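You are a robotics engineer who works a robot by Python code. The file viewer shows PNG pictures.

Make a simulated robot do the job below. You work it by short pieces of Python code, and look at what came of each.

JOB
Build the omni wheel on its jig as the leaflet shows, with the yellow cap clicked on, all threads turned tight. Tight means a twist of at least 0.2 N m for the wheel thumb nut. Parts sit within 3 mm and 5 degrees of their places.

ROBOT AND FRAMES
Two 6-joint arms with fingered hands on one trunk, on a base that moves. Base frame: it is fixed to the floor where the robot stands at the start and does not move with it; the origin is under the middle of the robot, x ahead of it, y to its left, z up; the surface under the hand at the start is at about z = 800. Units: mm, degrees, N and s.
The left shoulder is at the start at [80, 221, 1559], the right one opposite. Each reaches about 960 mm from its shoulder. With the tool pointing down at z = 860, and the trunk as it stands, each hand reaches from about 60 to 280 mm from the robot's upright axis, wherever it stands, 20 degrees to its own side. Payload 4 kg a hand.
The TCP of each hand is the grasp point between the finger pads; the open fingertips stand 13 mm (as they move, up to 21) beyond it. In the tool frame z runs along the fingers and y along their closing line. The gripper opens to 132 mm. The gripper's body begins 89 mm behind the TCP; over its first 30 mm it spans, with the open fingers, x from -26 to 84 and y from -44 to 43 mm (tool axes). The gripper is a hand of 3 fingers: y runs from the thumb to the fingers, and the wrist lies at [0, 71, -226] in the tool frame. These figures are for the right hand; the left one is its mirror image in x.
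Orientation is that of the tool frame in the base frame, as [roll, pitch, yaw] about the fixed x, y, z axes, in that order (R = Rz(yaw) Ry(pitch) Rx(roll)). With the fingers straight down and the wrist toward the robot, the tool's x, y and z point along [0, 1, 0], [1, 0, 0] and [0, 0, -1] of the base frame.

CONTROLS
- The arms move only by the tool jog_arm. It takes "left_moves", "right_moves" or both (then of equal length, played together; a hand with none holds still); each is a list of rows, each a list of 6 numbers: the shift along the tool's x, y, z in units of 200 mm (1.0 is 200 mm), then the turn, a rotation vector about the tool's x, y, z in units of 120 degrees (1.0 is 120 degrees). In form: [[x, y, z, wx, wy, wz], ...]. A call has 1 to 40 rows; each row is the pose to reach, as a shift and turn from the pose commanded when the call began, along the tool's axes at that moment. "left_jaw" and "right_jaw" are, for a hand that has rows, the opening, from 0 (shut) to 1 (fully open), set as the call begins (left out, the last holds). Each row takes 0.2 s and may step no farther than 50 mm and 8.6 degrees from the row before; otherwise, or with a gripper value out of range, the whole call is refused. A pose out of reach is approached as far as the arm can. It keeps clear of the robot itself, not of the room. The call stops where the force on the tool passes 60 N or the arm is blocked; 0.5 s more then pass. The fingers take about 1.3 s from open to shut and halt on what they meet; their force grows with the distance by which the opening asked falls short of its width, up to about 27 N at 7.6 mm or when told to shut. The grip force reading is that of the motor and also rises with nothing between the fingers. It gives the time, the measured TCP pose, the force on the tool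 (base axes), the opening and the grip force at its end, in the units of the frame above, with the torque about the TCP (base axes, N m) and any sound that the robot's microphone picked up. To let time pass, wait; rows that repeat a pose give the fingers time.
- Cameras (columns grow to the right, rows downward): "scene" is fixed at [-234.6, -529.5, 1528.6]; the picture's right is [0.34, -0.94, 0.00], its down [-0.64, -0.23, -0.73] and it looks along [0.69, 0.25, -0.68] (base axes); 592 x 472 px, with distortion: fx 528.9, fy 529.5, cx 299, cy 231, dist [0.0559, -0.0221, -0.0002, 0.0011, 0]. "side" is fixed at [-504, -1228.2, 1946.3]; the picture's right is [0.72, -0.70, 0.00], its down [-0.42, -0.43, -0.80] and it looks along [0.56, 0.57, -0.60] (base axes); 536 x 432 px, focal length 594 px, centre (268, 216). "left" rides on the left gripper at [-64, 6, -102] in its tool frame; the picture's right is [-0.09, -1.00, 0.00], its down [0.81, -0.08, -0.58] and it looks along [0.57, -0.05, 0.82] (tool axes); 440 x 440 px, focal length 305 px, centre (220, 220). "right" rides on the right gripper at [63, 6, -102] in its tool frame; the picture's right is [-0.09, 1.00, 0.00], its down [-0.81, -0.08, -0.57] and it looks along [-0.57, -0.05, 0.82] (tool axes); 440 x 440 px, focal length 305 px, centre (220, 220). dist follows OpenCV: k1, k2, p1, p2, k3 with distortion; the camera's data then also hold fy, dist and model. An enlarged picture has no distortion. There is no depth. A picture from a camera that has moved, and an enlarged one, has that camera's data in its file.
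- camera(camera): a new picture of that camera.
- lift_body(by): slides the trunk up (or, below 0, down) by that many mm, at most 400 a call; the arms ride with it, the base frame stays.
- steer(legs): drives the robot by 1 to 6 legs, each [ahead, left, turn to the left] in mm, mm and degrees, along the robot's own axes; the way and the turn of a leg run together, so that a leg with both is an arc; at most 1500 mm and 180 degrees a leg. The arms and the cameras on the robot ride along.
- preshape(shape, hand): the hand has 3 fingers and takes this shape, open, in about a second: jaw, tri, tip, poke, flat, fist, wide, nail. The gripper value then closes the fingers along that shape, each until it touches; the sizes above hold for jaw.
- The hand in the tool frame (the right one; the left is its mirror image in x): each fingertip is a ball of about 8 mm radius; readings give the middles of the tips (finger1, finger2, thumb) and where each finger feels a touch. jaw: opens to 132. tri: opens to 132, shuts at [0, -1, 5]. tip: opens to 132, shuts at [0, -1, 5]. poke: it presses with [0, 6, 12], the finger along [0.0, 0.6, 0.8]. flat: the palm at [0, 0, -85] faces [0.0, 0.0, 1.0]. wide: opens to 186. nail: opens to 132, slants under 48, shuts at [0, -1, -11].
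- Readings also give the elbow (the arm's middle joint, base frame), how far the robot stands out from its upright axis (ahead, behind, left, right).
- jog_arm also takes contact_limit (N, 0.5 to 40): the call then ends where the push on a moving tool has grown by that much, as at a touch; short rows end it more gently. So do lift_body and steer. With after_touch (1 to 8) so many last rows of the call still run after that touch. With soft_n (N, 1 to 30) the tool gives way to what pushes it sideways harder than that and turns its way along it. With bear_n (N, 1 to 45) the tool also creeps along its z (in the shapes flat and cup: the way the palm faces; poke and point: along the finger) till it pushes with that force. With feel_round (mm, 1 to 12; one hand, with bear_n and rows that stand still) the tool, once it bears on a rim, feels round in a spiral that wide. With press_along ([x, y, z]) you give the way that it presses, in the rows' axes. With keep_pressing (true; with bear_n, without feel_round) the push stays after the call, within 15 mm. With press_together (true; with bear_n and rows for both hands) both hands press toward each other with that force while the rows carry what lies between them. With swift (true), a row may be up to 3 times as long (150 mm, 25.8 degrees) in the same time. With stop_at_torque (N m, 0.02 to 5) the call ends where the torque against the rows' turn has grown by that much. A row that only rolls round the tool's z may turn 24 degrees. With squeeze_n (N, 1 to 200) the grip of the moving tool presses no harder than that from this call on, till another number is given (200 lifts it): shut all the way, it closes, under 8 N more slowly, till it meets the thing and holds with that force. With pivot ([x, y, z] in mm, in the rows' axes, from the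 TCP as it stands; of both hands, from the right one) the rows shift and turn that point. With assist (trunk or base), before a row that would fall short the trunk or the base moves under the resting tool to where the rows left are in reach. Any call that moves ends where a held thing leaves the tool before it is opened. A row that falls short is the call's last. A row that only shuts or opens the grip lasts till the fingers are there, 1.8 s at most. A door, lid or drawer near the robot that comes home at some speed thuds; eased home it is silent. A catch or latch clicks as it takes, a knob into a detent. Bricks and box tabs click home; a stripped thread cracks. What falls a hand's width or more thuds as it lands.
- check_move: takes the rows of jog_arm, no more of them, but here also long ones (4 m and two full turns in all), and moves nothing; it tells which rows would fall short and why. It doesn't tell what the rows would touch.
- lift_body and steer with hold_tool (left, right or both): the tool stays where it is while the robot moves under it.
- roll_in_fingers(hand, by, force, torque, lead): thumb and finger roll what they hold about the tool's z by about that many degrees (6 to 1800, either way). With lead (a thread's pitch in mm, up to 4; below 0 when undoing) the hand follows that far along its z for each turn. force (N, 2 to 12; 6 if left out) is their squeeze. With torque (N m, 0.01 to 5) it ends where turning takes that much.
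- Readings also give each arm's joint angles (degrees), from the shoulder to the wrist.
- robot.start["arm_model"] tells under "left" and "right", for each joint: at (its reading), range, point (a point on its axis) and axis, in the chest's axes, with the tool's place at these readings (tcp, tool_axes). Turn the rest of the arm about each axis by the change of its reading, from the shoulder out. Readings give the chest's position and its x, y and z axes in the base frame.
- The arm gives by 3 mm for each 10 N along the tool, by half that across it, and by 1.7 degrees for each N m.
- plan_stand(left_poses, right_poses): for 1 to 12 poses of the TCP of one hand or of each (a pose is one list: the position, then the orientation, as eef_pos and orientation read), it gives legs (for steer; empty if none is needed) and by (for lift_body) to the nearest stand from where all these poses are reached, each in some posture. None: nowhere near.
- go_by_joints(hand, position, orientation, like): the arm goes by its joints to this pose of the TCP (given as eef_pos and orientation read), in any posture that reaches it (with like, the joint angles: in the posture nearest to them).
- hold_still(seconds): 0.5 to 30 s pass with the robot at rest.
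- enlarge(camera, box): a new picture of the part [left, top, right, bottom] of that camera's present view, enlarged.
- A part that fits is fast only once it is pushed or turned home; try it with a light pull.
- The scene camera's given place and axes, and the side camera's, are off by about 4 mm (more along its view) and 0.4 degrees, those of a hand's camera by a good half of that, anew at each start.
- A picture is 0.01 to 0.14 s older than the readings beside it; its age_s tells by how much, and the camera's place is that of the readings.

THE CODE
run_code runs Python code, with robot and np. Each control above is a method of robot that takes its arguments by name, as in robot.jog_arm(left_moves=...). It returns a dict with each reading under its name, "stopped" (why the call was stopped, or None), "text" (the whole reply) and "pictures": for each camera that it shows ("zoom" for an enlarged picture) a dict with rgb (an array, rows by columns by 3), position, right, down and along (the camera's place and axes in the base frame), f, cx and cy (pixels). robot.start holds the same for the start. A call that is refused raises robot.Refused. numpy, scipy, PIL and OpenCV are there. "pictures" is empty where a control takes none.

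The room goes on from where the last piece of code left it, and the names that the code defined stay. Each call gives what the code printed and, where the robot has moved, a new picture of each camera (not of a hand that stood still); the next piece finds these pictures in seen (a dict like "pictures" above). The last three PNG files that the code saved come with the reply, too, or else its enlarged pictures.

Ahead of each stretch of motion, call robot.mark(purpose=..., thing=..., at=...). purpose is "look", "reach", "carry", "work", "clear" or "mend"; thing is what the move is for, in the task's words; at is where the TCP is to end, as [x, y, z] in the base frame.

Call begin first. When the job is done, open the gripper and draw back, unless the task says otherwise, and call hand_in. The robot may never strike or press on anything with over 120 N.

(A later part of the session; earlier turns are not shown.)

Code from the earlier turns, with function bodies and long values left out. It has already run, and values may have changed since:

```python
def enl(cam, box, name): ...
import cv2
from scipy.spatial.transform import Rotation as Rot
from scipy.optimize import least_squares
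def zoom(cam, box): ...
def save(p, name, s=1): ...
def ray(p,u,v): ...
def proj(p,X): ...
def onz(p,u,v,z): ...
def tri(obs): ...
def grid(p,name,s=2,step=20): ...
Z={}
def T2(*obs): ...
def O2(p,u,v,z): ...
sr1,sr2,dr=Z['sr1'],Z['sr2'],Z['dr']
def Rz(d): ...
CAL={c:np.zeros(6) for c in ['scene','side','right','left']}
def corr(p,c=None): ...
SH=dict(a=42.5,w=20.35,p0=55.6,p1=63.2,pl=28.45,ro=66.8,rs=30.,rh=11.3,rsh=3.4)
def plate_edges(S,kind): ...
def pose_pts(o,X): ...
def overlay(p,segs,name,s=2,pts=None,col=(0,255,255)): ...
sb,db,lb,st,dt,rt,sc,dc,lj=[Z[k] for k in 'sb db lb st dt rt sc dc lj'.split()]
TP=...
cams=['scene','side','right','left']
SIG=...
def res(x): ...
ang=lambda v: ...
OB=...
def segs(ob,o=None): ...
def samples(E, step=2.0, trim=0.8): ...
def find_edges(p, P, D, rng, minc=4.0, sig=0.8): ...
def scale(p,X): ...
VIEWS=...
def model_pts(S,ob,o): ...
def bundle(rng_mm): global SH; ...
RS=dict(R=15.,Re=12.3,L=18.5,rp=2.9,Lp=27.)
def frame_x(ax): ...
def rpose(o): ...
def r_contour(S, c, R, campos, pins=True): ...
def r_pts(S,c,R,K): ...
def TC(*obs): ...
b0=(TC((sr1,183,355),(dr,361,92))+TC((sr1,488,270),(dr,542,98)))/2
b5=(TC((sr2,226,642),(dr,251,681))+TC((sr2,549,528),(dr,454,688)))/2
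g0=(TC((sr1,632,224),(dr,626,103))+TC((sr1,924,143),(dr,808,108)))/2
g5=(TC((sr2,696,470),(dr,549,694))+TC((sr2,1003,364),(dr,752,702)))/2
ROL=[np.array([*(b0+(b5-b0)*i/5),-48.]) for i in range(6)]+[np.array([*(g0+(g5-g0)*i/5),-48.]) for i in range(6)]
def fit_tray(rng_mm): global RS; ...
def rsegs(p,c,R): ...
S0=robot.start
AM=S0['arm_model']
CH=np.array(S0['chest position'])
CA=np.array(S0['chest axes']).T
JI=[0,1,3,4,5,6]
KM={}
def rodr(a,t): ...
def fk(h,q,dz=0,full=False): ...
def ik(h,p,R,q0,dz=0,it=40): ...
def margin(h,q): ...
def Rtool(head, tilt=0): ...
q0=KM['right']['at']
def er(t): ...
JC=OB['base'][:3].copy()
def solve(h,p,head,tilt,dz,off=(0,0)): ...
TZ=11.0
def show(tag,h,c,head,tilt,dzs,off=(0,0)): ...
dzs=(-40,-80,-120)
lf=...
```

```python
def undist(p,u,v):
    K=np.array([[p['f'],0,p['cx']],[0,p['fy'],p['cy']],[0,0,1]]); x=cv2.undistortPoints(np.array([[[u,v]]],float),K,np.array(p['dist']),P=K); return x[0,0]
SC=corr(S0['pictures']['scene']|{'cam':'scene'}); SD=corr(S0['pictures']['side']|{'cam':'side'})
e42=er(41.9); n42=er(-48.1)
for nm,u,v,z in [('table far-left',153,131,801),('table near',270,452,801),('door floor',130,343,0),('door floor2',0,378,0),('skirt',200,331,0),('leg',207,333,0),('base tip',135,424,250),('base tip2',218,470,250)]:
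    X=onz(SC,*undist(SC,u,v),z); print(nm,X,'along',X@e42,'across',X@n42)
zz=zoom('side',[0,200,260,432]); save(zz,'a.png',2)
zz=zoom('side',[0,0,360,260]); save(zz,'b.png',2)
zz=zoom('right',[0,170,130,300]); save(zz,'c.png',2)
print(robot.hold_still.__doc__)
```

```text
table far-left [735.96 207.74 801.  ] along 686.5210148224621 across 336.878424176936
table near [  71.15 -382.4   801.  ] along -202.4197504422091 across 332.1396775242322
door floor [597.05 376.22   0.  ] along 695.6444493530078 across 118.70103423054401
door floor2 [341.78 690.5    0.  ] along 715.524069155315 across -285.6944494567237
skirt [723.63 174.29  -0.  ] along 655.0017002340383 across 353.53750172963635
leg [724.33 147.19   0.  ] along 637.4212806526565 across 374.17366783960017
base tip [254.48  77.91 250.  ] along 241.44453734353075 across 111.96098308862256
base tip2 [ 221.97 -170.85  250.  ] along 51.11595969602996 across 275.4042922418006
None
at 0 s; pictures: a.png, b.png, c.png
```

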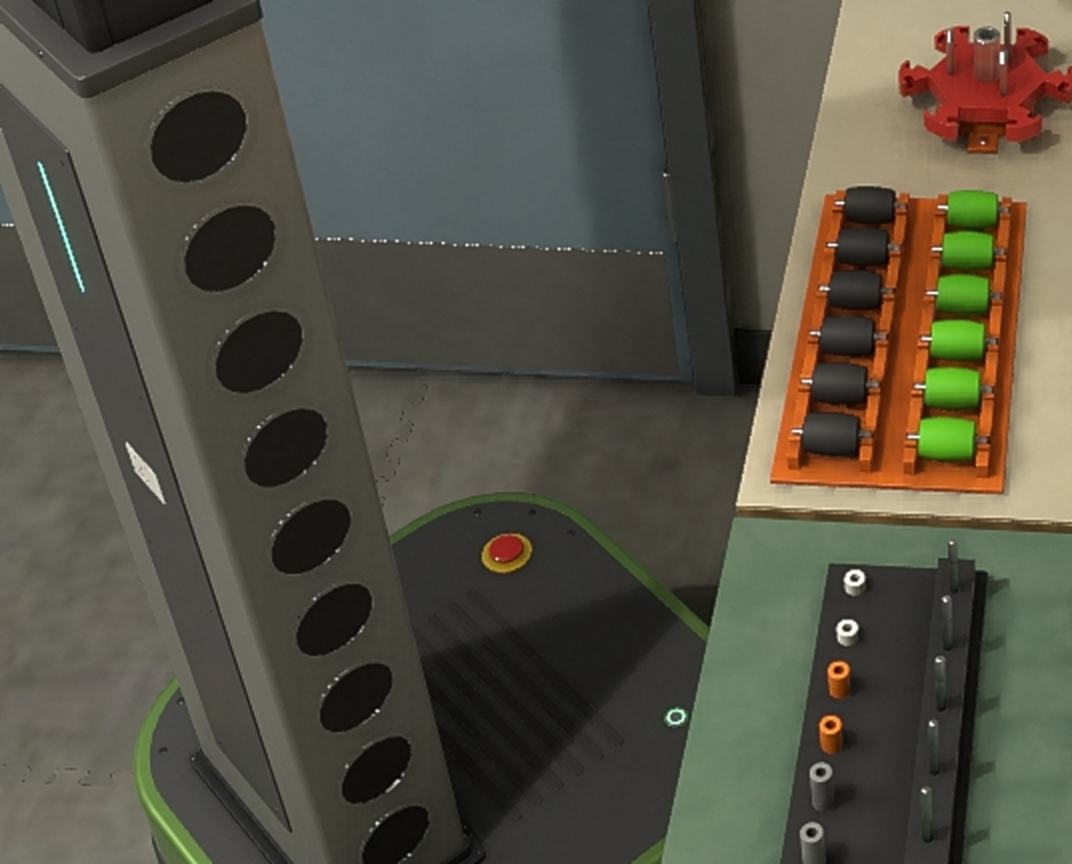

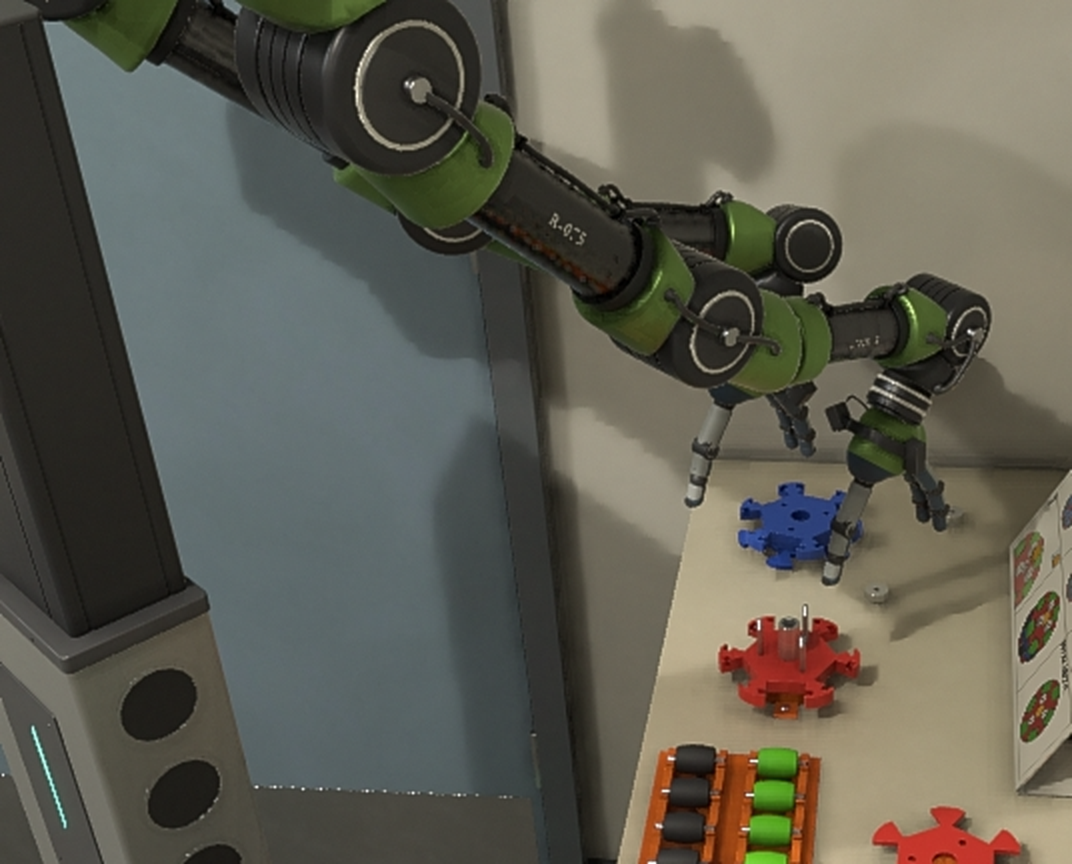

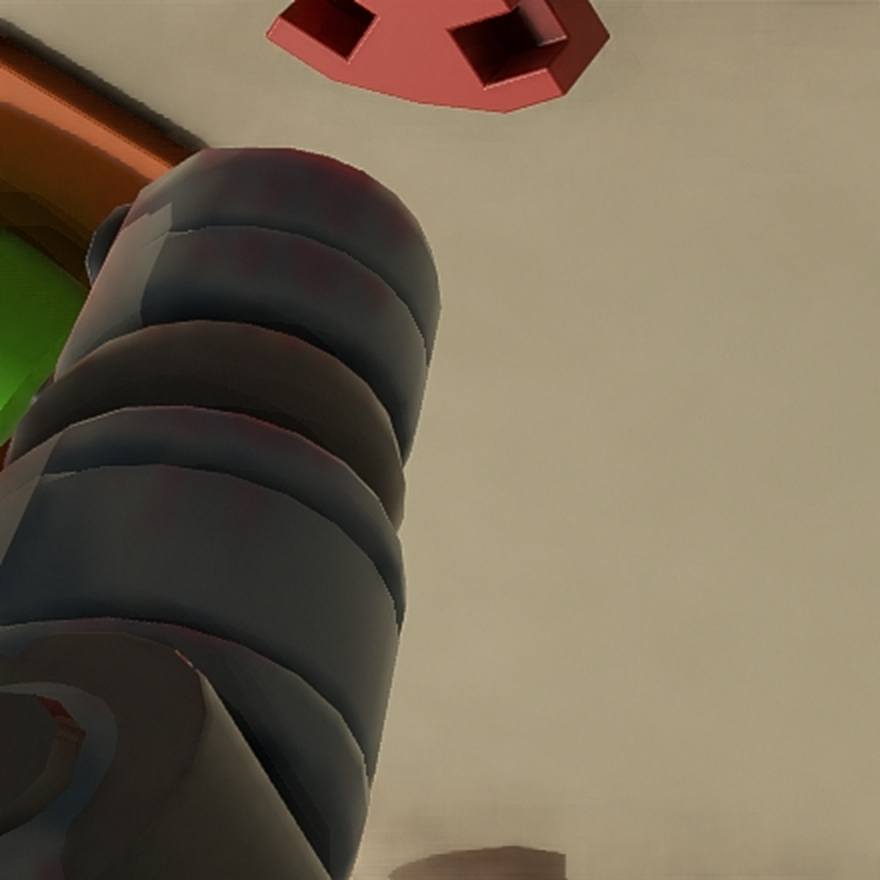

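```python
from scipy.interpolate import BSpline
ST=dict(robot.start); DZ=0.; OFF=np.zeros(2); HEAD={'left':0.,'right':0.}; LOG=[]
def Rof(h,r=None): return Rot.from_euler('xyz',(r or ST)[h+'_orientation'],degrees=True).as_matrix()
def Pof(h,r=None): return np.array((r or ST)[h+'_eef_pos'],float)
def R3(a): return Rtool(a[0],a[1])@Rot.from_euler('y',a[2] if len(a)>2 else 0,degrees=True).as_matrix()
def dec(R,near):
    hd=ang(R[:,1]); hd+=360*np.round((near-hd)/360); t=-np.degrees(np.arcsin(R[2,1])); M=Rtool(hd,t).T@R
    return np.array([hd,t,np.degrees(np.arctan2(M[0,2],M[0,0]))])
def cur(h='right'): return np.r_[Pof(h),dec(Rof(h),HEAD[h])]
def W(p,hd,t=0,ro=0): return np.array([*p,hd,t,ro],float)
def path(ctrl,v=34.,w=7.2,n=None,ease=True):
    C=np.array(ctrl,float); k=min(3,len(C)-1); kn=np.r_[[0]*k,np.linspace(0,1,len(C)-k+1),[1]*k]
    D=BSpline(kn,C,k)(np.linspace(0,1,400))
    Rs=Rot.from_matrix(np.array([R3(d[3:]) for d in D]))
    ds=np.maximum(np.linalg.norm(np.diff(D[:,:3],axis=0),axis=1)/v,np.degrees((Rs[1:]*Rs[:-1].inv()).magnitude())/w)+1e-9
    s=np.r_[0,np.cumsum(ds)]
    if n is None: n=int(np.ceil(s[-1]+(2.0 if ease and s[-1]>1.5 else 0)))
    wt=np.ones(n)
    if ease and n>=4: wt[[0,-1]]=0.3; wt[[1,-2]]=0.7
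    t=np.cumsum(wt)/wt.sum()*s[-1]
    return np.stack([np.interp(t,s,D[:,j]) for j in range(6)],1)
def rows(h,P):
    p0,R0=Pof(h),Rof(h); out=[]; prev=np.zeros(3)
    for d in P:
        rv=Rot.from_matrix(R0.T@R3(d[3:])).as_rotvec(); a=np.linalg.norm(rv)
        if a>1e-6:
            alt=rv*(a-2*np.pi)/a
            if np.linalg.norm(alt-prev)<np.linalg.norm(rv-prev): rv=alt
        prev=rv; out.append([*(R0.T@(d[:3]-p0)/200),*(np.degrees(rv)/120)])
    return [[float(x) for x in r] for r in out]
def sim(h,P,dz=None,verbose=True):
    q=np.array(ST[h+'_joint angles'])[JI]; mm=99; em=0; dq=0
    for d in P:
        q2,e=ik(h,d[:3]-[*OFF,0],R3(d[3:]),q,DZ if dz is None else dz); dq=max(dq,np.abs(q2-q).max()); q=q2; mm=min(mm,margin(h,q).min()); em=max(em,e)
    if verbose: print(h,'rows',len(P),'min margin %.0f err %.1f maxstep %.0f'%(mm,em,dq),'q end',q.round(0))
    return mm,em
def upd(r,show=True):
    global ST
    ST=dict(ST); ST.update(r); LOG.append({k:v for k,v in r.items() if k!='pictures'})
    if show:
        h='right'; print('t',r.get('time_s'),'stop',r['stopped'],'| pose',cur(h),'F',ST[h+'_ft_force'],'T',ST[h+'_wrist_torque'],'w',ST[h+'_width'],'g',ST[h+'_grasp_force'],'tips',ST[h+'_fingertips'])
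        ex=[l for l in r['text'].split('\n') if any(s in l.lower() for s in ('sound','touch','click','thud','heard','short','roll','felt'))]
        if ex: print('   ',ex)
    return r
def go(P,h='right',jaw=None,**kw):
    a={h+'_moves':rows(h,P)}
    if jaw is not None: a[h+'_jaw']=float(jaw)
    r=robot.jog_arm(**a,**kw); HEAD[h]=P[-1][3] if not r['stopped'] else P[len(P)//2][3]
    return upd(r)
c5=ROL[5][:3]; HP=41.9
Rp=Rtool(HP,-15)
hover=c5-Rp[:,2]*(11+55)+[0,0,70]
cr=cur('right'); cl=cur('left')
PR=path([cr,W((520,-250,985),8,-10),W((280,-350,985),30,-15),W(hover,HP,-15)])
PL=path([cl,W((500,30,1030),0,-15),W((360,260,1060),0,-35)],n=len(PR))
sim('right',PR); sim('left',PL)
print(robot.check_move(left_moves=rows('left',PL),right_moves=rows('right',PR))['text'])
```

```text
right rows 17 min margin -13 err 0.0 maxstep 14 q end [  68.  -30.  122.  -23.  -83. -109.]
left rows 17 min margin -14 err 0.0 maxstep 13 q end [  11.  -25.  135.   -1. -115.  -11.]
left hand would fall short: row 1, 2, 3, 4, 5, 6, 7, 8, 9, 10, 11, 12, 13, 14, 15, 16, 17 (row 1: joint 5 at its end (1 is at the shoulder); short by 5.0 mm and 1.0 degrees; another posture of the arm reaches the last pose; with assist the robot looks for a place from which the rows are in reach)
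right hand would fall short: row 1, 2, 3, 4, 5, 6, 7, 8, 9, 10, 11, 12, 13, 14, 15, 16, 17 (row 1: joint 5 at its end (1 is at the shoulder); short by 10.0 mm and 1.0 degrees; another posture of the arm reaches the last pose; with assist the robot looks for a place from which the rows are in reach)
left fingertips at the last pose, as now bent (base frame): [[421.0, 250.0, 1100.0], [421.0, 274.0, 1100.0], [299.0, 262.0, 1015.0]]
right fingertips at the last pose, as now bent (base frame): [[185.0, -344.0, 971.0], [201.0, -362.0, 971.0], [86.0, -449.0, 933.0]]
at 0 s; pictures: scene, side
```

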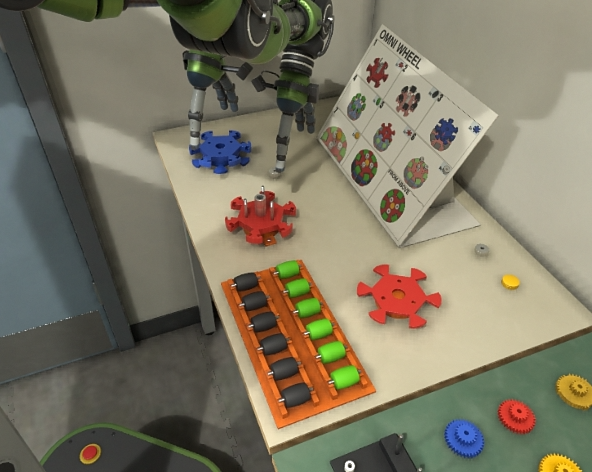

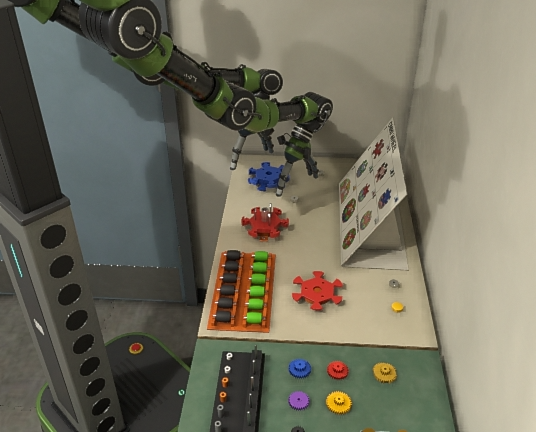

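```python
def jpath(h,qs,n):
    q0=np.array(ST[h+'_joint angles'])[JI]; C=np.array([q0]+qs,float); k=min(3,len(C)-1); kn=np.r_[[0]*k,np.linspace(0,1,len(C)-k+1),[1]*k]
    wt=np.ones(n); wt[[0,-1]]=0.3; wt[[1,-2]]=0.7; Q=BSpline(kn,C,k)(np.cumsum(wt)/wt.sum())
    p0,R0=fk(h,q0,DZ); d=Pof(h)-p0; out=[]; hd=HEAD[h]
    for q in Q:
        p,R=fk(h,q,DZ); a=dec(R,hd); hd=a[0]; out.append(np.r_[p+d,a])
    return np.array(out)
PR=path([cr,W((575,-228,965),3,-25),W((450,-290,985),20,-35),W((250,-370,975),38,-22),W(hover,HP,-15)])
sim('right',PR)
PL=jpath('left',[[12,-5,98,0,-92,-10]],len(PR)); print(PL[[0,5,10,-1]]); sim('left',PL)
print(robot.check_move(left_moves=rows('left',PL),right_moves=rows('right',PR))['text'])
```

```text
right rows 19 min margin -2 err 0.0 maxstep 15 q end [  68.  -30.  122.  -23.  -83. -109.]
[[559.16 -65.19 982.07   0.26  -0.78  -0.41]
 [593.97  40.82 937.06   3.5  -12.41  -5.47]
 [589.48 157.08 918.3    5.44 -25.1   -7.01]
 [519.51 295.56 942.91   1.87 -40.97   0.22]]
left rows 19 min margin 3 err 0.0 maxstep 4 q end [ 12.  -4.  97.  -0. -91. -10.]
right hand would fall short: row 1, 2, 3, 4, 5, 6, 7, 8, 9, 10, 11, 12, 13, 14, 15, 16, 17, 18, 19 (row 1: joint 5 at its end (1 is at the shoulder); short by 4.0 mm and 2.0 degrees; another posture of the arm reaches the last pose; with assist the robot looks for a place from which the rows are in reach)
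left fingertips at the last pose, as now bent (base frame): [[577.0, 287.0, 989.0], [576.0, 311.0, 989.0], [463.0, 296.0, 892.0]]
right fingertips at the last pose, as now bent (base frame): [[185.0, -344.0, 971.0], [201.0, -362.0, 971.0], [86.0, -449.0, 933.0]]
at 0 s; pictures: scene, side
```

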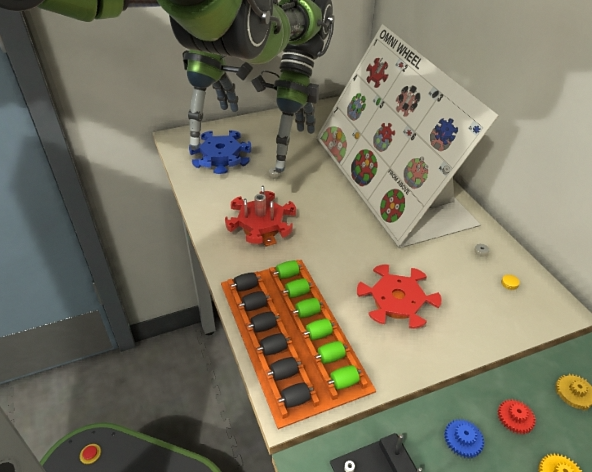

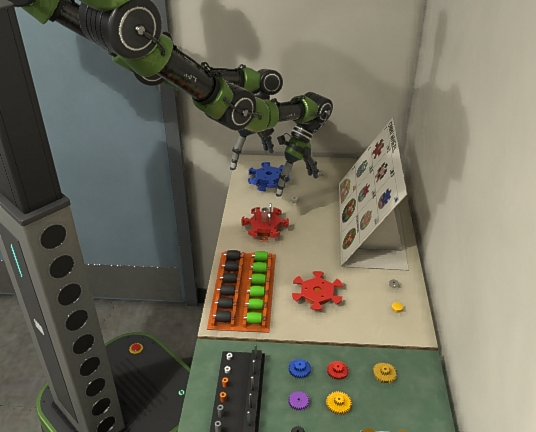

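```python
qe,_=solve('right',hover,HP,-15,0); print(qe)
PR=jpath('right',[[8,30,50,-3,-92,-10],[35,-5,100,-12,-92,-55],list(qe)],20)
PR+=np.linspace(0,1,len(PR))[:,None]**2*(W(hover,HP,-15)-PR[-1])
print(PR[::2]); sim('right',PR)
PL=jpath('left',[[-10,12,80,8,-100,10],[8,-36,126,0,-90,-5]],len(PR)); print(PL[::3],PL[-1]); sim('left',PL)
print(robot.check_move(left_moves=rows('left',PL),right_moves=rows('right',PR))['text'])
```

```text
[  68.44  -30.15  122.26  -23.5   -83.49 -109.42]
[[ 603.79 -224.68  939.81    0.03   -1.58    0.18]
 [ 619.05 -250.26  926.76    0.66   -8.99    1.19]
 [ 621.75 -290.3   915.11    2.59  -16.76    1.84]
 [ 603.89 -336.87  907.83    6.16  -23.18    1.21]
 [ 563.09 -383.47  905.14   11.53  -27.67   -1.  ]
 [ 500.13 -422.58  907.02   18.34  -29.56   -4.31]
 [ 419.2  -447.28  913.25   25.56  -28.5    -7.3 ]
 [ 327.13 -452.79  923.52   32.05  -24.9    -8.25]
 [ 231.97 -437.3   937.46   37.4   -19.87   -5.95]
 [ 154.36 -408.39  951.98   41.25  -15.65   -1.12]]
right rows 20 min margin 2 err 0.0 maxstep 9 q end [  68.  -30.  122.  -23.  -83. -109.]
[[559.12 -66.08 981.8    0.2   -1.02  -0.47]
 [578.57 -12.14 949.77   1.76  -9.41  -4.03]
 [574.27  54.19 923.73   3.34 -17.99  -6.29]
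 [542.02 119.78 910.15   4.41 -25.56  -6.86]
 [484.81 177.06 912.1    4.73 -31.87  -5.86]
 [409.36 219.91 932.74   4.22 -36.73  -3.45]
 [333.98 243.34 969.37   3.16 -39.74  -0.39]] [325.55 245.04 974.54   3.02 -39.99  -0.01]
left rows 20 min margin 3 err 0.0 maxstep 6 q end [  7. -35. 125.   0. -90.  -4.]
every row is in reach
left fingertips at the last pose, as now bent (base frame): [[384.0, 238.0, 1020.0], [383.0, 262.0, 1020.0], [269.0, 244.0, 925.0]]
right fingertips at the last pose, as now bent (base frame): [[185.0, -344.0, 971.0], [201.0, -362.0, 971.0], [86.0, -449.0, 933.0]]
at 0 s; pictures: scene, side
```

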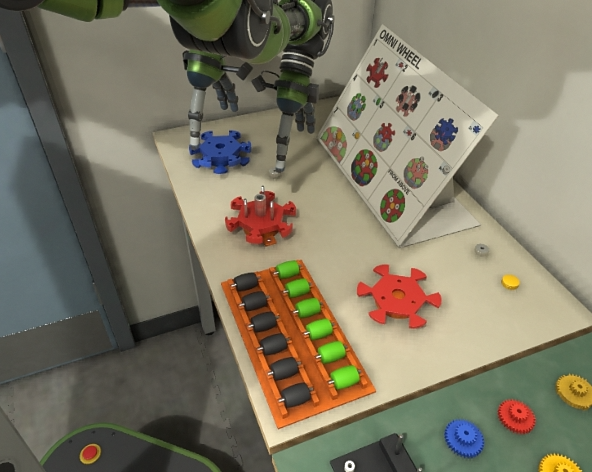

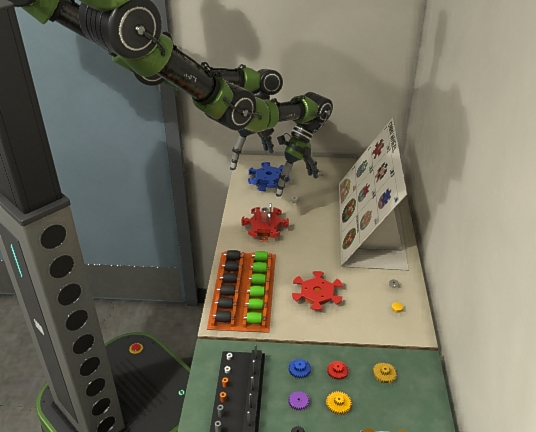

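```python
PR=path([cr,W((622,-232,932),1,-12),W((570,-275,930),8,-33),W((330,-350,945),28,-32),W(hover,HP,-15)],n=20)
sim('right',PR)
t=robot.check_move(left_moves=rows('left',PL),right_moves=rows('right',PR))['text']; print(t)
if t.startswith('every row'):
    robot.mark(purpose='reach',thing='first black roller',at=[float(x) for x in hover-[0,0,70]])
    r=robot.jog_arm(left_moves=rows('left',PL),right_moves=rows('right',PR),right_jaw=35/132)
    HEAD['right']=HP; upd(r); print(r['text'])
    if not r['stopped']:
        r=upd(robot.lift_body(by=-70)); DZ=-70.; print(r['text'])
```

```text
right rows 20 min margin 2 err 0.0 maxstep 12 q end [  68.  -30.  122.  -23.  -83. -109.]
right hand would fall short: row 16, 17, 18, 19, 20 (row 16: the arm would meet the robot's body; short by 16.0 mm and 2.0 degrees; another posture of the arm reaches the last pose; with assist the robot looks for a place from which the rows are in reach)
left fingertips at the last pose, as now bent (base frame): [[384.0, 238.0, 1020.0], [383.0, 262.0, 1020.0], [269.0, 244.0, 925.0]]
right fingertips at the last pose, as now bent (base frame): [[185.0, -344.0, 971.0], [201.0, -362.0, 971.0], [86.0, -449.0, 933.0]]
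at 0 s; pictures: scene, side
```

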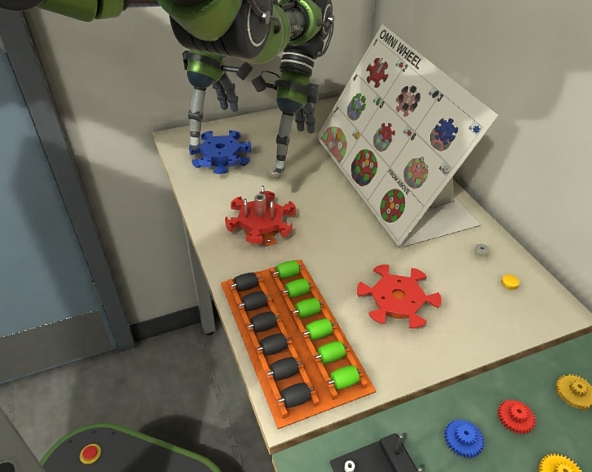

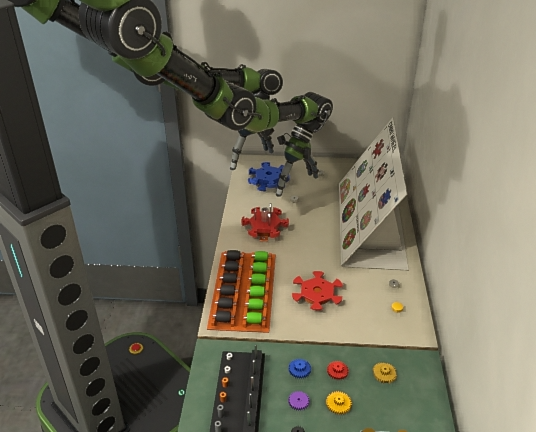

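```python
def qs(h,P,dz=None):
    q=np.array(ST[h+'_joint angles'])[JI]; o=[]
    for d in P:
        q,e=ik(h,d[:3]-[*OFF,0],R3(d[3:]),q,DZ if dz is None else dz); o.append(np.r_[q,fk(h,q,DZ,True)[3][2]])
    return np.array(o)
print(qs('right',PR)[13:].round(0))
PR=path([cr,W((622,-232,932),1,-12),W((570,-290,930),8,-33),W((350,-430,940),30,-25),W(hover,HP,-15)],n=20)
print(qs('right',PR)[13:].round(0))
t=robot.check_move(left_moves=rows('left',PL),right_moves=rows('right',PR))['text']; print(t)
if t.startswith('every row'):
    robot.mark(purpose='reach',thing='first black roller',at=[float(x) for x in hover-[0,0,70]])
    r=robot.jog_arm(left_moves=rows('left',PL),right_moves=rows('right',PR),right_jaw=35/132)
    HEAD['right']=HP; upd(r); print(r['text'])
    if not r['stopped']:
        r=upd(robot.lift_body(by=-70)); DZ=-70.; print(r['text'])
```

```text
[[  41.  -22.  115.  -13.  -98.  -72.    1. -153. 1198.]
 [  46.  -24.  117.  -15.  -96.  -80.   -2. -137. 1201.]
 [  51.  -26.  119.  -18.  -94.  -87.   -1. -121. 1205.]
 [  56.  -27.  120.  -20.  -91.  -95.    3. -105. 1209.]
 [  62.  -29.  121.  -22.  -88. -102.   11.  -90. 1213.]
 [  67.  -30.  122.  -23.  -85. -107.   19.  -80. 1216.]
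 [  68.  -30.  122.  -23.  -83. -109.   22.  -76. 1217.]]
[[  43.  -15.  110.  -17.  -99.  -77.   35. -178. 1188.]
 [  48.  -18.  113.  -19.  -97.  -83.   25. -161. 1192.]
 [  52.  -21.  115.  -21.  -95.  -90.   18. -143. 1196.]
 [  57.  -24.  118.  -22.  -92.  -96.   15. -122. 1202.]
 [  62.  -27.  120.  -23.  -88. -102.   15.  -99. 1209.]
 [  66.  -29.  122.  -23.  -85. -107.   20.  -83. 1214.]
 [  68.  -30.  122.  -23.  -83. -109.   22.  -76. 1217.]]
every row is in reach
left fingertips at the last pose, as now bent (base frame): [[384.0, 238.0, 1020.0], [383.0, 262.0, 1020.0], [269.0, 244.0, 925.0]]
right fingertips at the last pose, as now bent (base frame): [[185.0, -344.0, 971.0], [201.0, -362.0, 971.0], [86.0, -449.0, 933.0]]
t 4.7 stop None | pose [ 138.9  -401.8   956.9    41.87  -15.      0.1 ] F [0.5, -0.2, 0.0] T [0.0, 0.01, -0.02] w 35.0 g 0.1 tips [[11.6, 24.4, 5.3], [-11.3, 25.0, 5.1], [-0.2, -27.6, 3.5]]
time_s: 4.7
left_eef_pos: [324.8, 249.2, 977.5]
left_orientation: [140.0, 0.2, 93.0]
left_ft_force: [-1.1, 0.0, 0.9]
left_wrist_torque: [-0.02, 0.0, 0.0]
left_width: 132.2
left_grasp_force: 0.0
left_shape: jaw
left_fingertips: [[-12.5, 73.8, 4.4], [12.0, 73.4, 5.5], [-0.3, -75.4, 4.1]]
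left_joint angles: [8.5, -35.4, 0.0, 125.8, 0.2, -90.5, -5.5]
left_elbow: [-104.3, 191.9, 1230.5]
right_eef_pos: [138.9, -401.8, 956.9]
right_orientation: [165.0, -0.1, 131.9]
right_ft_force: [0.5, -0.2, 0.0]
right_wrist_torque: [0.0, 0.01, -0.02]
right_width: 35.0
right_grasp_force: 0.1
right_shape: jaw
right_fingertips: [[11.6, 24.4, 5.3], [-11.3, 25.0, 5.1], [-0.2, -27.6, 3.5]]
right_joint angles: [69.3, -30.4, 0.0, 123.0, -23.4, -83.6, -110.4]
right_elbow: [25.7, -72.1, 1215.1]
left joints allow a turn about the tool's z of: [160.0, -10.0]
right joints allow a turn about the tool's z of: [40.0, -40.0]
trunk travel left (down, up): [-811.0, 29.0]
robot x, y, heading: [-0.2, -0.3, -0.0]
stands out: [397.0, 290.0, 302.0, 467.0]
chest position: [0.6, -0.2, 1559.0]
chest axes: [[1.0, 0.0, -0.0002], [0.0, 1.0, 0.0], [0.0002, 0.0, 1.0]]
t 6.0 stop None | pose [ 137.2  -401.4   886.9    41.87  -14.9     0.1 ] F [-0.1, -0.8, 0.3] T [-0.02, 0.01, 0.01] w 35.0 g 0.0 tips [[11.6, 24.4, 5.3], [-11.3, 25.0, 5.1], [-0.2, -27.6, 3.5]]
time_s: 6.0
left_eef_pos: [324.8, 248.3, 907.0]
left_orientation: [140.0, 0.2, 93.0]
left_ft_force: [0.1, -0.4, -0.7]
left_wrist_torque: [0.02, -0.01, -0.04]
left_width: 132.2
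left_grasp_force: 0.1
left_shape: jaw
left_fingertips: [[-12.5, 73.8, 4.4], [12.0, 73.4, 5.5], [-0.3, -75.4, 4.1]]
left_joint angles: [8.4, -35.4, 0.0, 125.9, 0.2, -90.6, -5.3]
left_elbow: [-103.2, 193.7, 1158.1]
right_eef_pos: [137.2, -401.4, 886.9]
right_orientation: [165.1, -0.1, 131.9]
right_ft_force: [-0.1, -0.8, 0.3]
right_wrist_torque: [-0.02, 0.01, 0.01]
right_width: 35.0
right_grasp_force: 0.0
right_shape: jaw
right_fingertips: [[11.6, 24.4, 5.3], [-11.3, 25.0, 5.1], [-0.2, -27.6, 3.5]]
right_joint angles: [69.1, -30.4, 0.0, 123.1, -23.5, -83.7, -110.3]
right_elbow: [24.9, -74.9, 1144.2]
trunk travel left (down, up): [-741.0, 99.0]
robot x, y, heading: [-0.2, -0.3, -0.0]
stands out: [398.0, 290.0, 302.0, 467.0]
chest position: [-0.3, -0.9, 1488.2]
chest axes: [[1.0, 0.0, -0.0002], [0.0, 1.0, 0.0], [0.0002, 0.0, 1.0]]
at 6 s; pictures: scene, right, left, side
```

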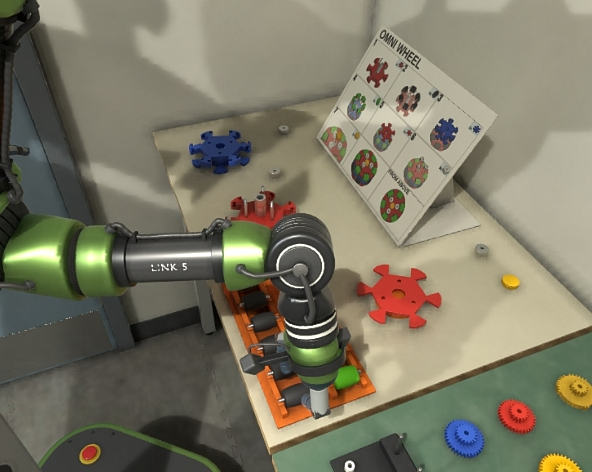

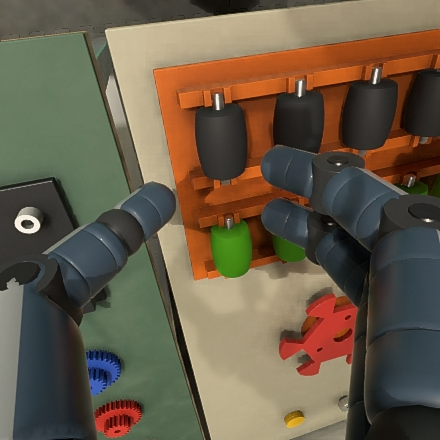

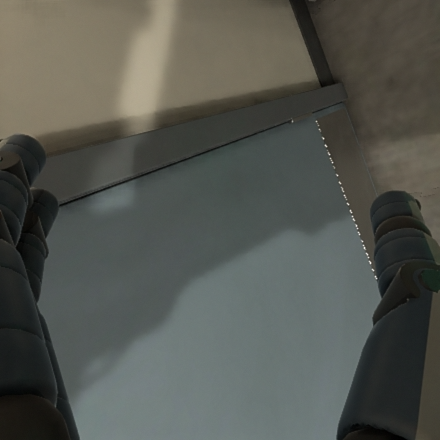

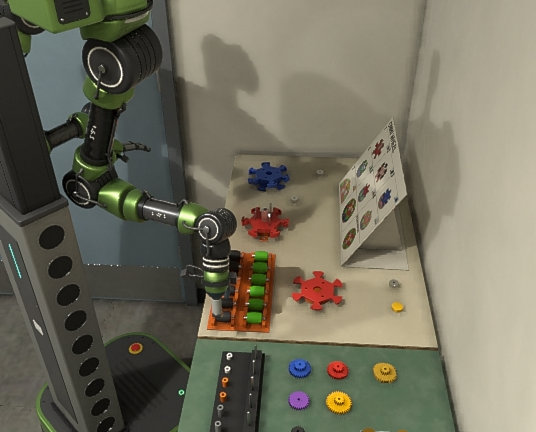

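```python
def zc(cam,box):
    p=zoom(cam,box); p['cam']=cam; p['tcp']=Pof('right'); p['Rt']=Rof('right'); return p
def camtool(p,r=None):
    R=Rof('right',r); return R.T@(p['position']-Pof('right',r)), R.T@np.stack([p['right'],p['down'],p['along']],1)
print(camtool(seen['right'])); print(camtool(S0['pictures']['right'],S0))
h1=zc('right',[0,0,440,440]); h2=zc('right',[170,60,400,290])
def intool(p,u,v,x):
    o,d=ray(corr(p),u,v); o=p['Rt'].T@(o-p['tcp']); d=p['Rt'].T@d; return o+d*(x-o[0])/d[0]
for nm,u,v,x in [('f1 tip',281,165,12),('f1 j1',338,176,12),('f1 j2',418,225,12),('th tip',158,201,0),('th j',122,228,0),('th j2',20,285,0)]: print(nm,intool(h1,u,v,x))
tips=h1['tcp']+np.array(ST['right_fingertips'])@h1['Rt'].T
overlay(h1,sum([rsegs(h1,*rpose(o)) for o in ROL],[])+list(segs('top')),'a.png',pts=tips)
overlay(h2,sum([rsegs(h2,*rpose(o)) for o in ROL],[]),'b.png',pts=tips)
s1=zc('scene',[235,330,365,435]); overlay(s1,sum([rsegs(s1,*rpose(o)) for o in ROL],[]),'c.png',pts=tips)
```

```text
(array([  62.61,    7.78, -102.43]), array([[-0.09, -0.81, -0.57],
       [ 1.  , -0.08, -0.05],
       [-0.  , -0.57,  0.82]]))
(array([  62.3,    7.1, -103.3]), array([[-0.09, -0.81, -0.57],
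       [ 1.  , -0.07, -0.05],
       [ 0.  , -0.58,  0.82]]))
f1 tip [12.   26.68  5.63]
f1 j1 [12.   43.94 -6.81]
f1 j2 [ 12.    54.89 -36.8 ]
th tip [  0.   -23.25   7.01]
th j [  0.   -33.73 -10.4 ]
th j2 [  0.   -58.27 -36.26]
at 6 s; pictures: a.png, b.png, c.png
```

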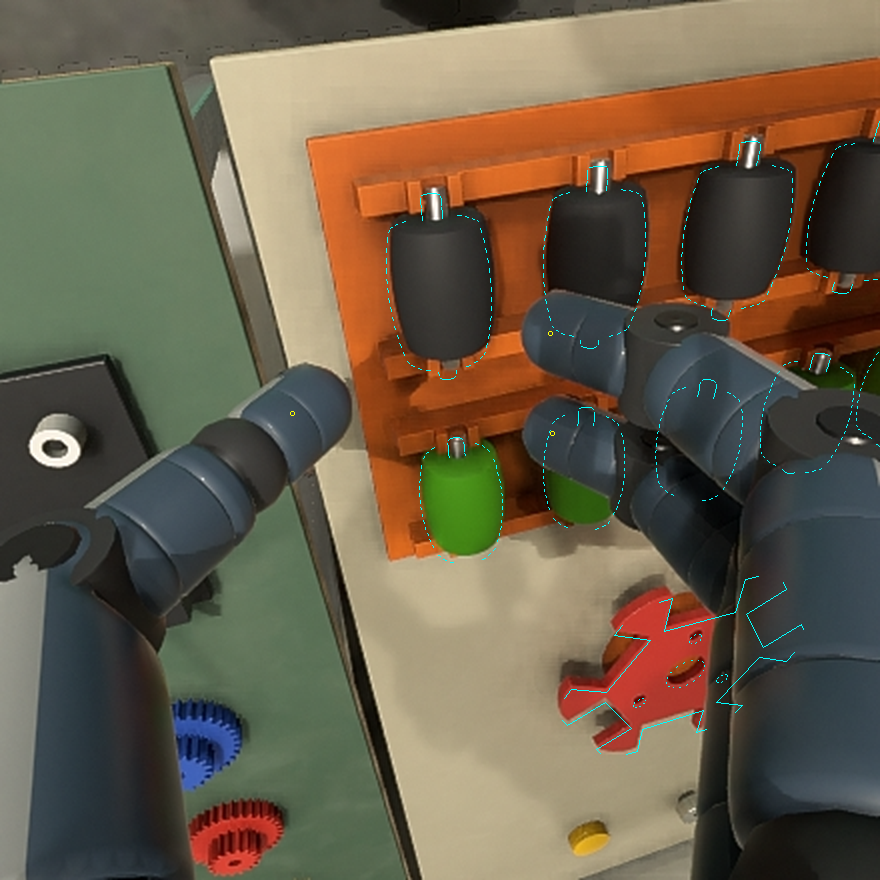

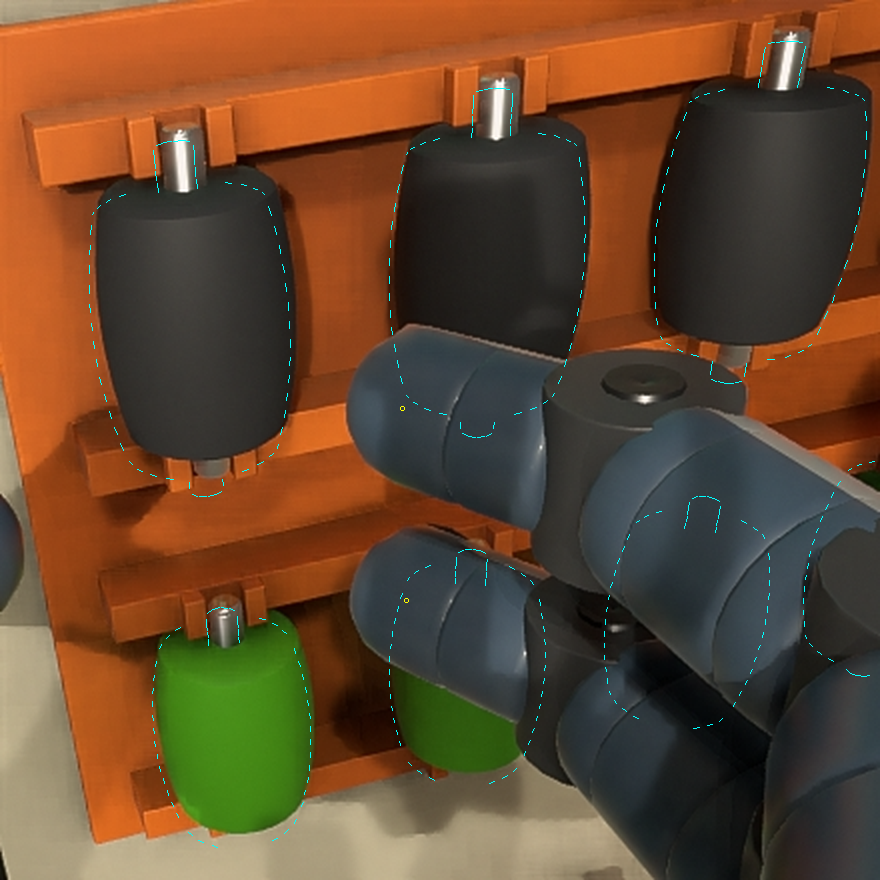

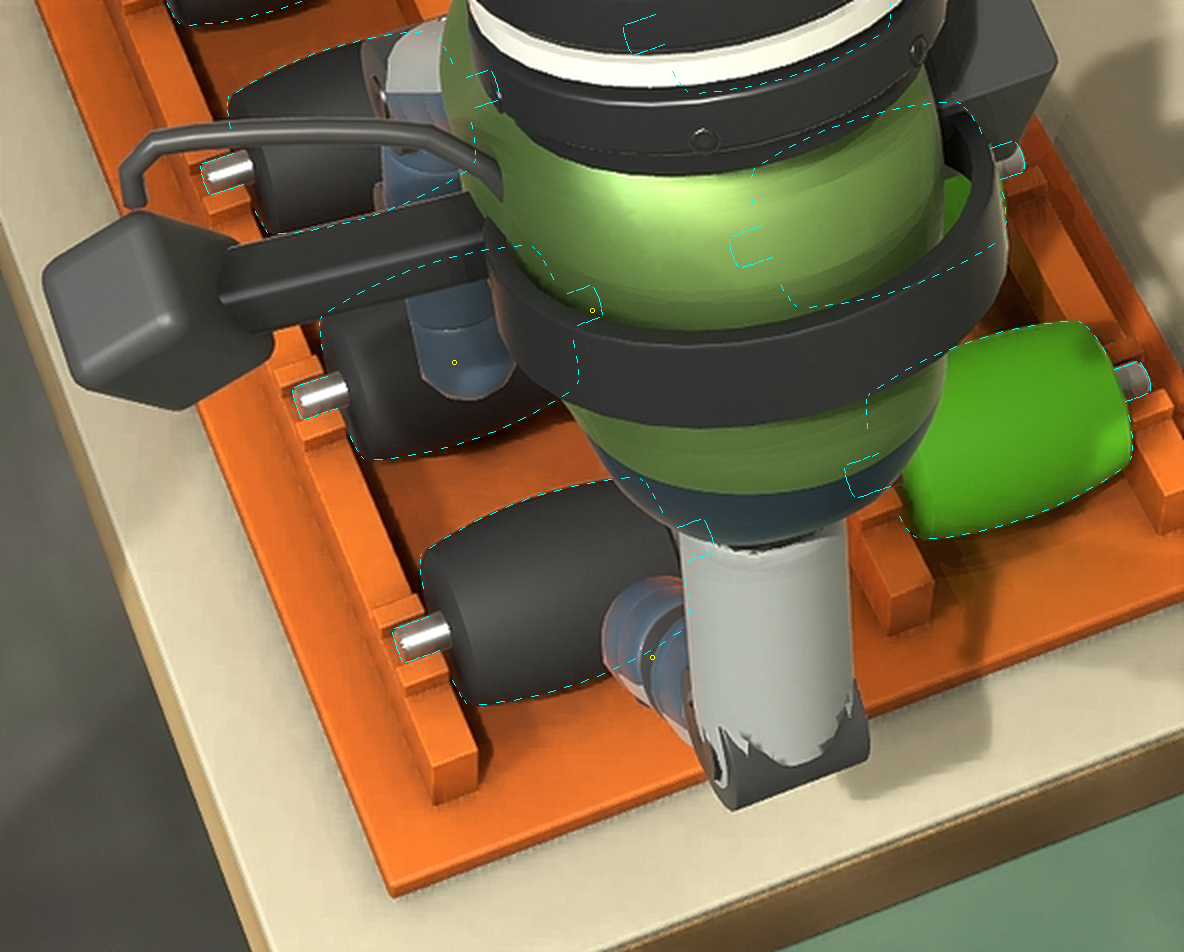

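```python
for nm,p,u,v,x in [('f1 j1 cap',h2,644/2,383/2,22.5),('f1 j2 cap',h1,858/2,430/2,23.5),('th j2 cap',h1,25/2,560/2,11.5),('f1 tip',h2,412/2,393/2,12),('f2 tip',h2,408/2,590/2,-12),('th tip',h1,308/2,405/2,0),('th j1',h1,243/2,462/2,0)]: print(nm,intool(p,u,v,x))
SH.update(a=43.45,w=20.05,p0=56.4,p1=63.6,pl=28.05,ro=67.45,rs=30.,rh=11.5,rsh=3.6)
TP['b1']=TP['b1'][:2]; TP['bh']=TP['bh'][:2]; TP['b2']=TP['b2'][:2]
Ra=np.array(ROL); cen=Ra[:,:3].mean(0)
OB['tray']=np.array([*cen,-48.14])
LAT=np.array([[(-40 if i<6 else 40),120-48*(i%6),0] for i in range(12)],float)
print(np.abs(pose_pts(OB['tray'],LAT)-Ra[:,:3]).max(0))
OBS=[]   # stored edge observations: dict(p, ob, P(model pts), uv, n, sc, shot)
SHOT={}  # shot id -> 6 offsets
def pic_c(p,C=None,sh=None):
    c=(CAL if C is None else C)[p['cam']].copy()
    if p.get('shot') is not None: c=c+(SHOT if sh is None else sh).get(p['shot'],np.zeros(6))
    return c
_corr=corr
def corr(p,c=None): return _corr(p,pic_c(p) if c is None else c)
def model_of(ob,p,sel=None):
    if ob=='tray':
        Ps=[];Ds=[]; Ro=Rz(OB[ob][3]); cam=Ro.T@(corr(p)['position']-OB[ob][:3])
        for i in (sel if sel is not None else range(12)):
            P,D=r_pts(RS,LAT[i],np.eye(3),r_contour(RS,LAT[i],np.eye(3),cam)); Ps.append(P);Ds.append(D)
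        return np.vstack(Ps),np.vstack(Ds)
    return model_pts(SH,ob[:4] if ob[:3]!='top' else 'top',np.zeros(4))
def observe(p,ob,rng,sel=None,mask=None,maxn=150):
    P,D=model_of(ob,p,sel); o=OB[ob]; Pw=pose_pts(o,P); q=corr(p); sc_=q['f']/np.maximum((Pw-q['position'])@q['along'],1)
    u=proj(q,Pw); H,Wd=p['rgb'].shape[:2]; ins=(u[:,0]>0)&(u[:,0]<Wd)&(u[:,1]>0)&(u[:,1]<H)&((Pw-q['position'])@q['along']>20)
    if mask is not None: ins&=mask(Pw,u)
    if ins.sum()<3: return None
    P,D,Pw,sc_=P[ins],D[ins],Pw[ins],sc_[ins]
    ok,uv,nn=find_edges(p,Pw,pose_pts(o,D)-o[:3],max(1.5,rng*np.median(sc_)))
    j=np.where(ok)[0]
    if len(j)>maxn: j=j[np.linspace(0,len(j)-1,maxn).astype(int)]
    return dict(p=p,ob=ob,P=P[j],uv=uv[j],n=nn[j],sc=sc_[j],sel=sel,mask=mask)
SSIG=np.array([.5,.5,.5,.04,.04,.04])
def rob(e): return np.sign(e)*np.sqrt(np.log1p(e*e))
def bundle2(extra=None):
    obs=sorted({o['ob'] for o in OBS}); shots=sorted({o['p']['shot'] for o in OBS if o['p'].get('shot') is not None})
    def unpack(x):
        C={c:x[6*i:6*i+6] for i,c in enumerate(cams)}; j=24
        O={ob:x[j+4*i:j+4*i+4] for i,ob in enumerate(obs)}; j+=4*len(obs)
        return C,O,{s:x[j+6*i:j+6*i+6] for i,s in enumerate(shots)}
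    def res(x):
        C,O,Sh=unpack(x); r=[C[c]/SIG[c] for c in cams]+[Sh[s]/SSIG for s in shots]
        for o in OBS:
            e=((proj(_corr(o['p'],pic_c(o['p'],C,Sh)),pose_pts(O[o['ob']],o['P']))-o['uv'])*o['n']).sum(1)/o['sc']/0.2
            r.append(rob(e)*0.4)
        if extra: r.append(extra(C,O,Sh))
        return np.concatenate(r)
    x0=np.concatenate([CAL[c] for c in cams]+[OB[o] for o in obs]+[SHOT.get(s,np.zeros(6)) for s in shots])
    s=least_squares(res,x0,max_nfev=25,x_scale='jac')
    C,O,Sh=unpack(s.x); CAL.update(C); OB.update(O); SHOT.update(Sh)
    cov=np.linalg.inv(s.jac.T@s.jac); sd=np.sqrt(np.diag(cov))
    return unpack(sd)
for n in Z:
    if Z[n]['cam']=='right': Z[n]['shot']=0
    if Z[n]['cam']=='left': Z[n]['shot']=100
for n,ob in VIEWS+[('sr1','tray'),('sr2','tray'),('dr','tray')]: OBS.append(observe(Z[n],ob,0.5))
h3=zc('right',[260,285,370,395]); h4=zc('right',[320,40,440,160])
for p in (h1,h2,h3,h4): p['shot']=1
def fit_shot(views,rngs=(3,1.5,0.8,0.5),sig=np.array([3,3,3,.3,.3,.3])):
    sid=views[0][0]['shot']
    for rg in rngs:
        Os=[o for o in (observe(p,ob,rg,sel,mk) for p,ob,sel,mk in views) if o]
        def res(x):
            return np.concatenate([x/sig]+[rob(((proj(_corr(o['p'],CAL[o['p']['cam']]+x),pose_pts(OB[o['ob']],o['P']))-o['uv'])*o['n']).sum(1)/o['sc']/(0.4*rg))*0.4 for o in Os])
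        SHOT[sid]=least_squares(res,SHOT.get(sid,np.zeros(6))).x
    return Os
Os=fit_shot([(h2,'tray',[3,4,5,11],None),(h4,'tray',[2,3],None),(h3,'top',None,lambda P,u:u[:,0]<365)])
print('shot',SHOT[1]); OBS+=Os
sd=bundle2(); print(CAL,OB,SHOT,sd[0],sd[1],sep='\n')
def tray_pts(): return pose_pts(OB['tray'],LAT)
ROL[:]=[np.r_[c,OB['tray'][3]] for c in tray_pts()]
overlay(h2,sum([rsegs(h2,*rpose(o)) for o in ROL],[]),'a.png',pts=tips); overlay(h3,segs('top'),'b.png')
```

```text
f1 j1 cap [ 22.5   39.73 -16.45]
f1 j2 cap [ 23.5   48.13 -48.25]
th j2 cap [ 11.5  -49.13 -46.11]
f1 tip [12.   25.77  7.89]
f2 tip [-12.    25.66   8.13]
th tip [  0.   -24.75   6.06]
th j1 [  0.   -33.41 -12.27]
[0.3  0.26 0.34]
shot [-1.01  2.68  0.15  0.03  0.11 -0.16]
{'scene': array([-2.11,  0.33, -2.3 ,  0.2 ,  0.41, -0.26]), 'side': array([ 0.64, -1.47,  1.21, -0.11,  0.04,  0.3 ]), 'right': array([-0.3 , -0.59,  0.98,  0.17, -0.05,  0.14]), 'left': array([ 1.57,  0.45, -1.42, -0.12,  0.04,  0.13])}
{'base': array([ 497.79, -189.35,  836.46,  -18.3 ]), 'blue': array([699.75,  -0.15, 827.62, -35.24]), 'top': array([ 400.06, -491.98,  819.54,    9.47]), 'tray': array([ 269.42, -339.18,  820.76,  -48.19])}
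{1: array([-0.09,  0.57, -0.12, -0.03,  0.02, -0.04]), 0: array([ 0.05, -0.64,  0.18,  0.03, -0.03,  0.05]), 100: array([ 0.17,  0.05, -0.09, -0.01,  0.  ,  0.01])}
{'scene': array([1.18, 1.14, 1.09, 0.04, 0.06, 0.06]), 'side': array([1.67, 1.5 , 1.44, 0.04, 0.06, 0.06]), 'right': array([0.89, 1.02, 0.96, 0.06, 0.07, 0.07]), 'left': array([1.01, 0.95, 1.21, 0.12, 0.11, 0.09])}
{'base': array([0.88, 0.81, 1.14, 0.08]), 'blue': array([1.03, 0.88, 1.2 , 0.09]), 'top': array([0.77, 0.8 , 1.16, 0.09]), 'tray': array([0.82, 0.82, 1.14, 0.07])}
at 6 s; pictures: a.png, b.png
```

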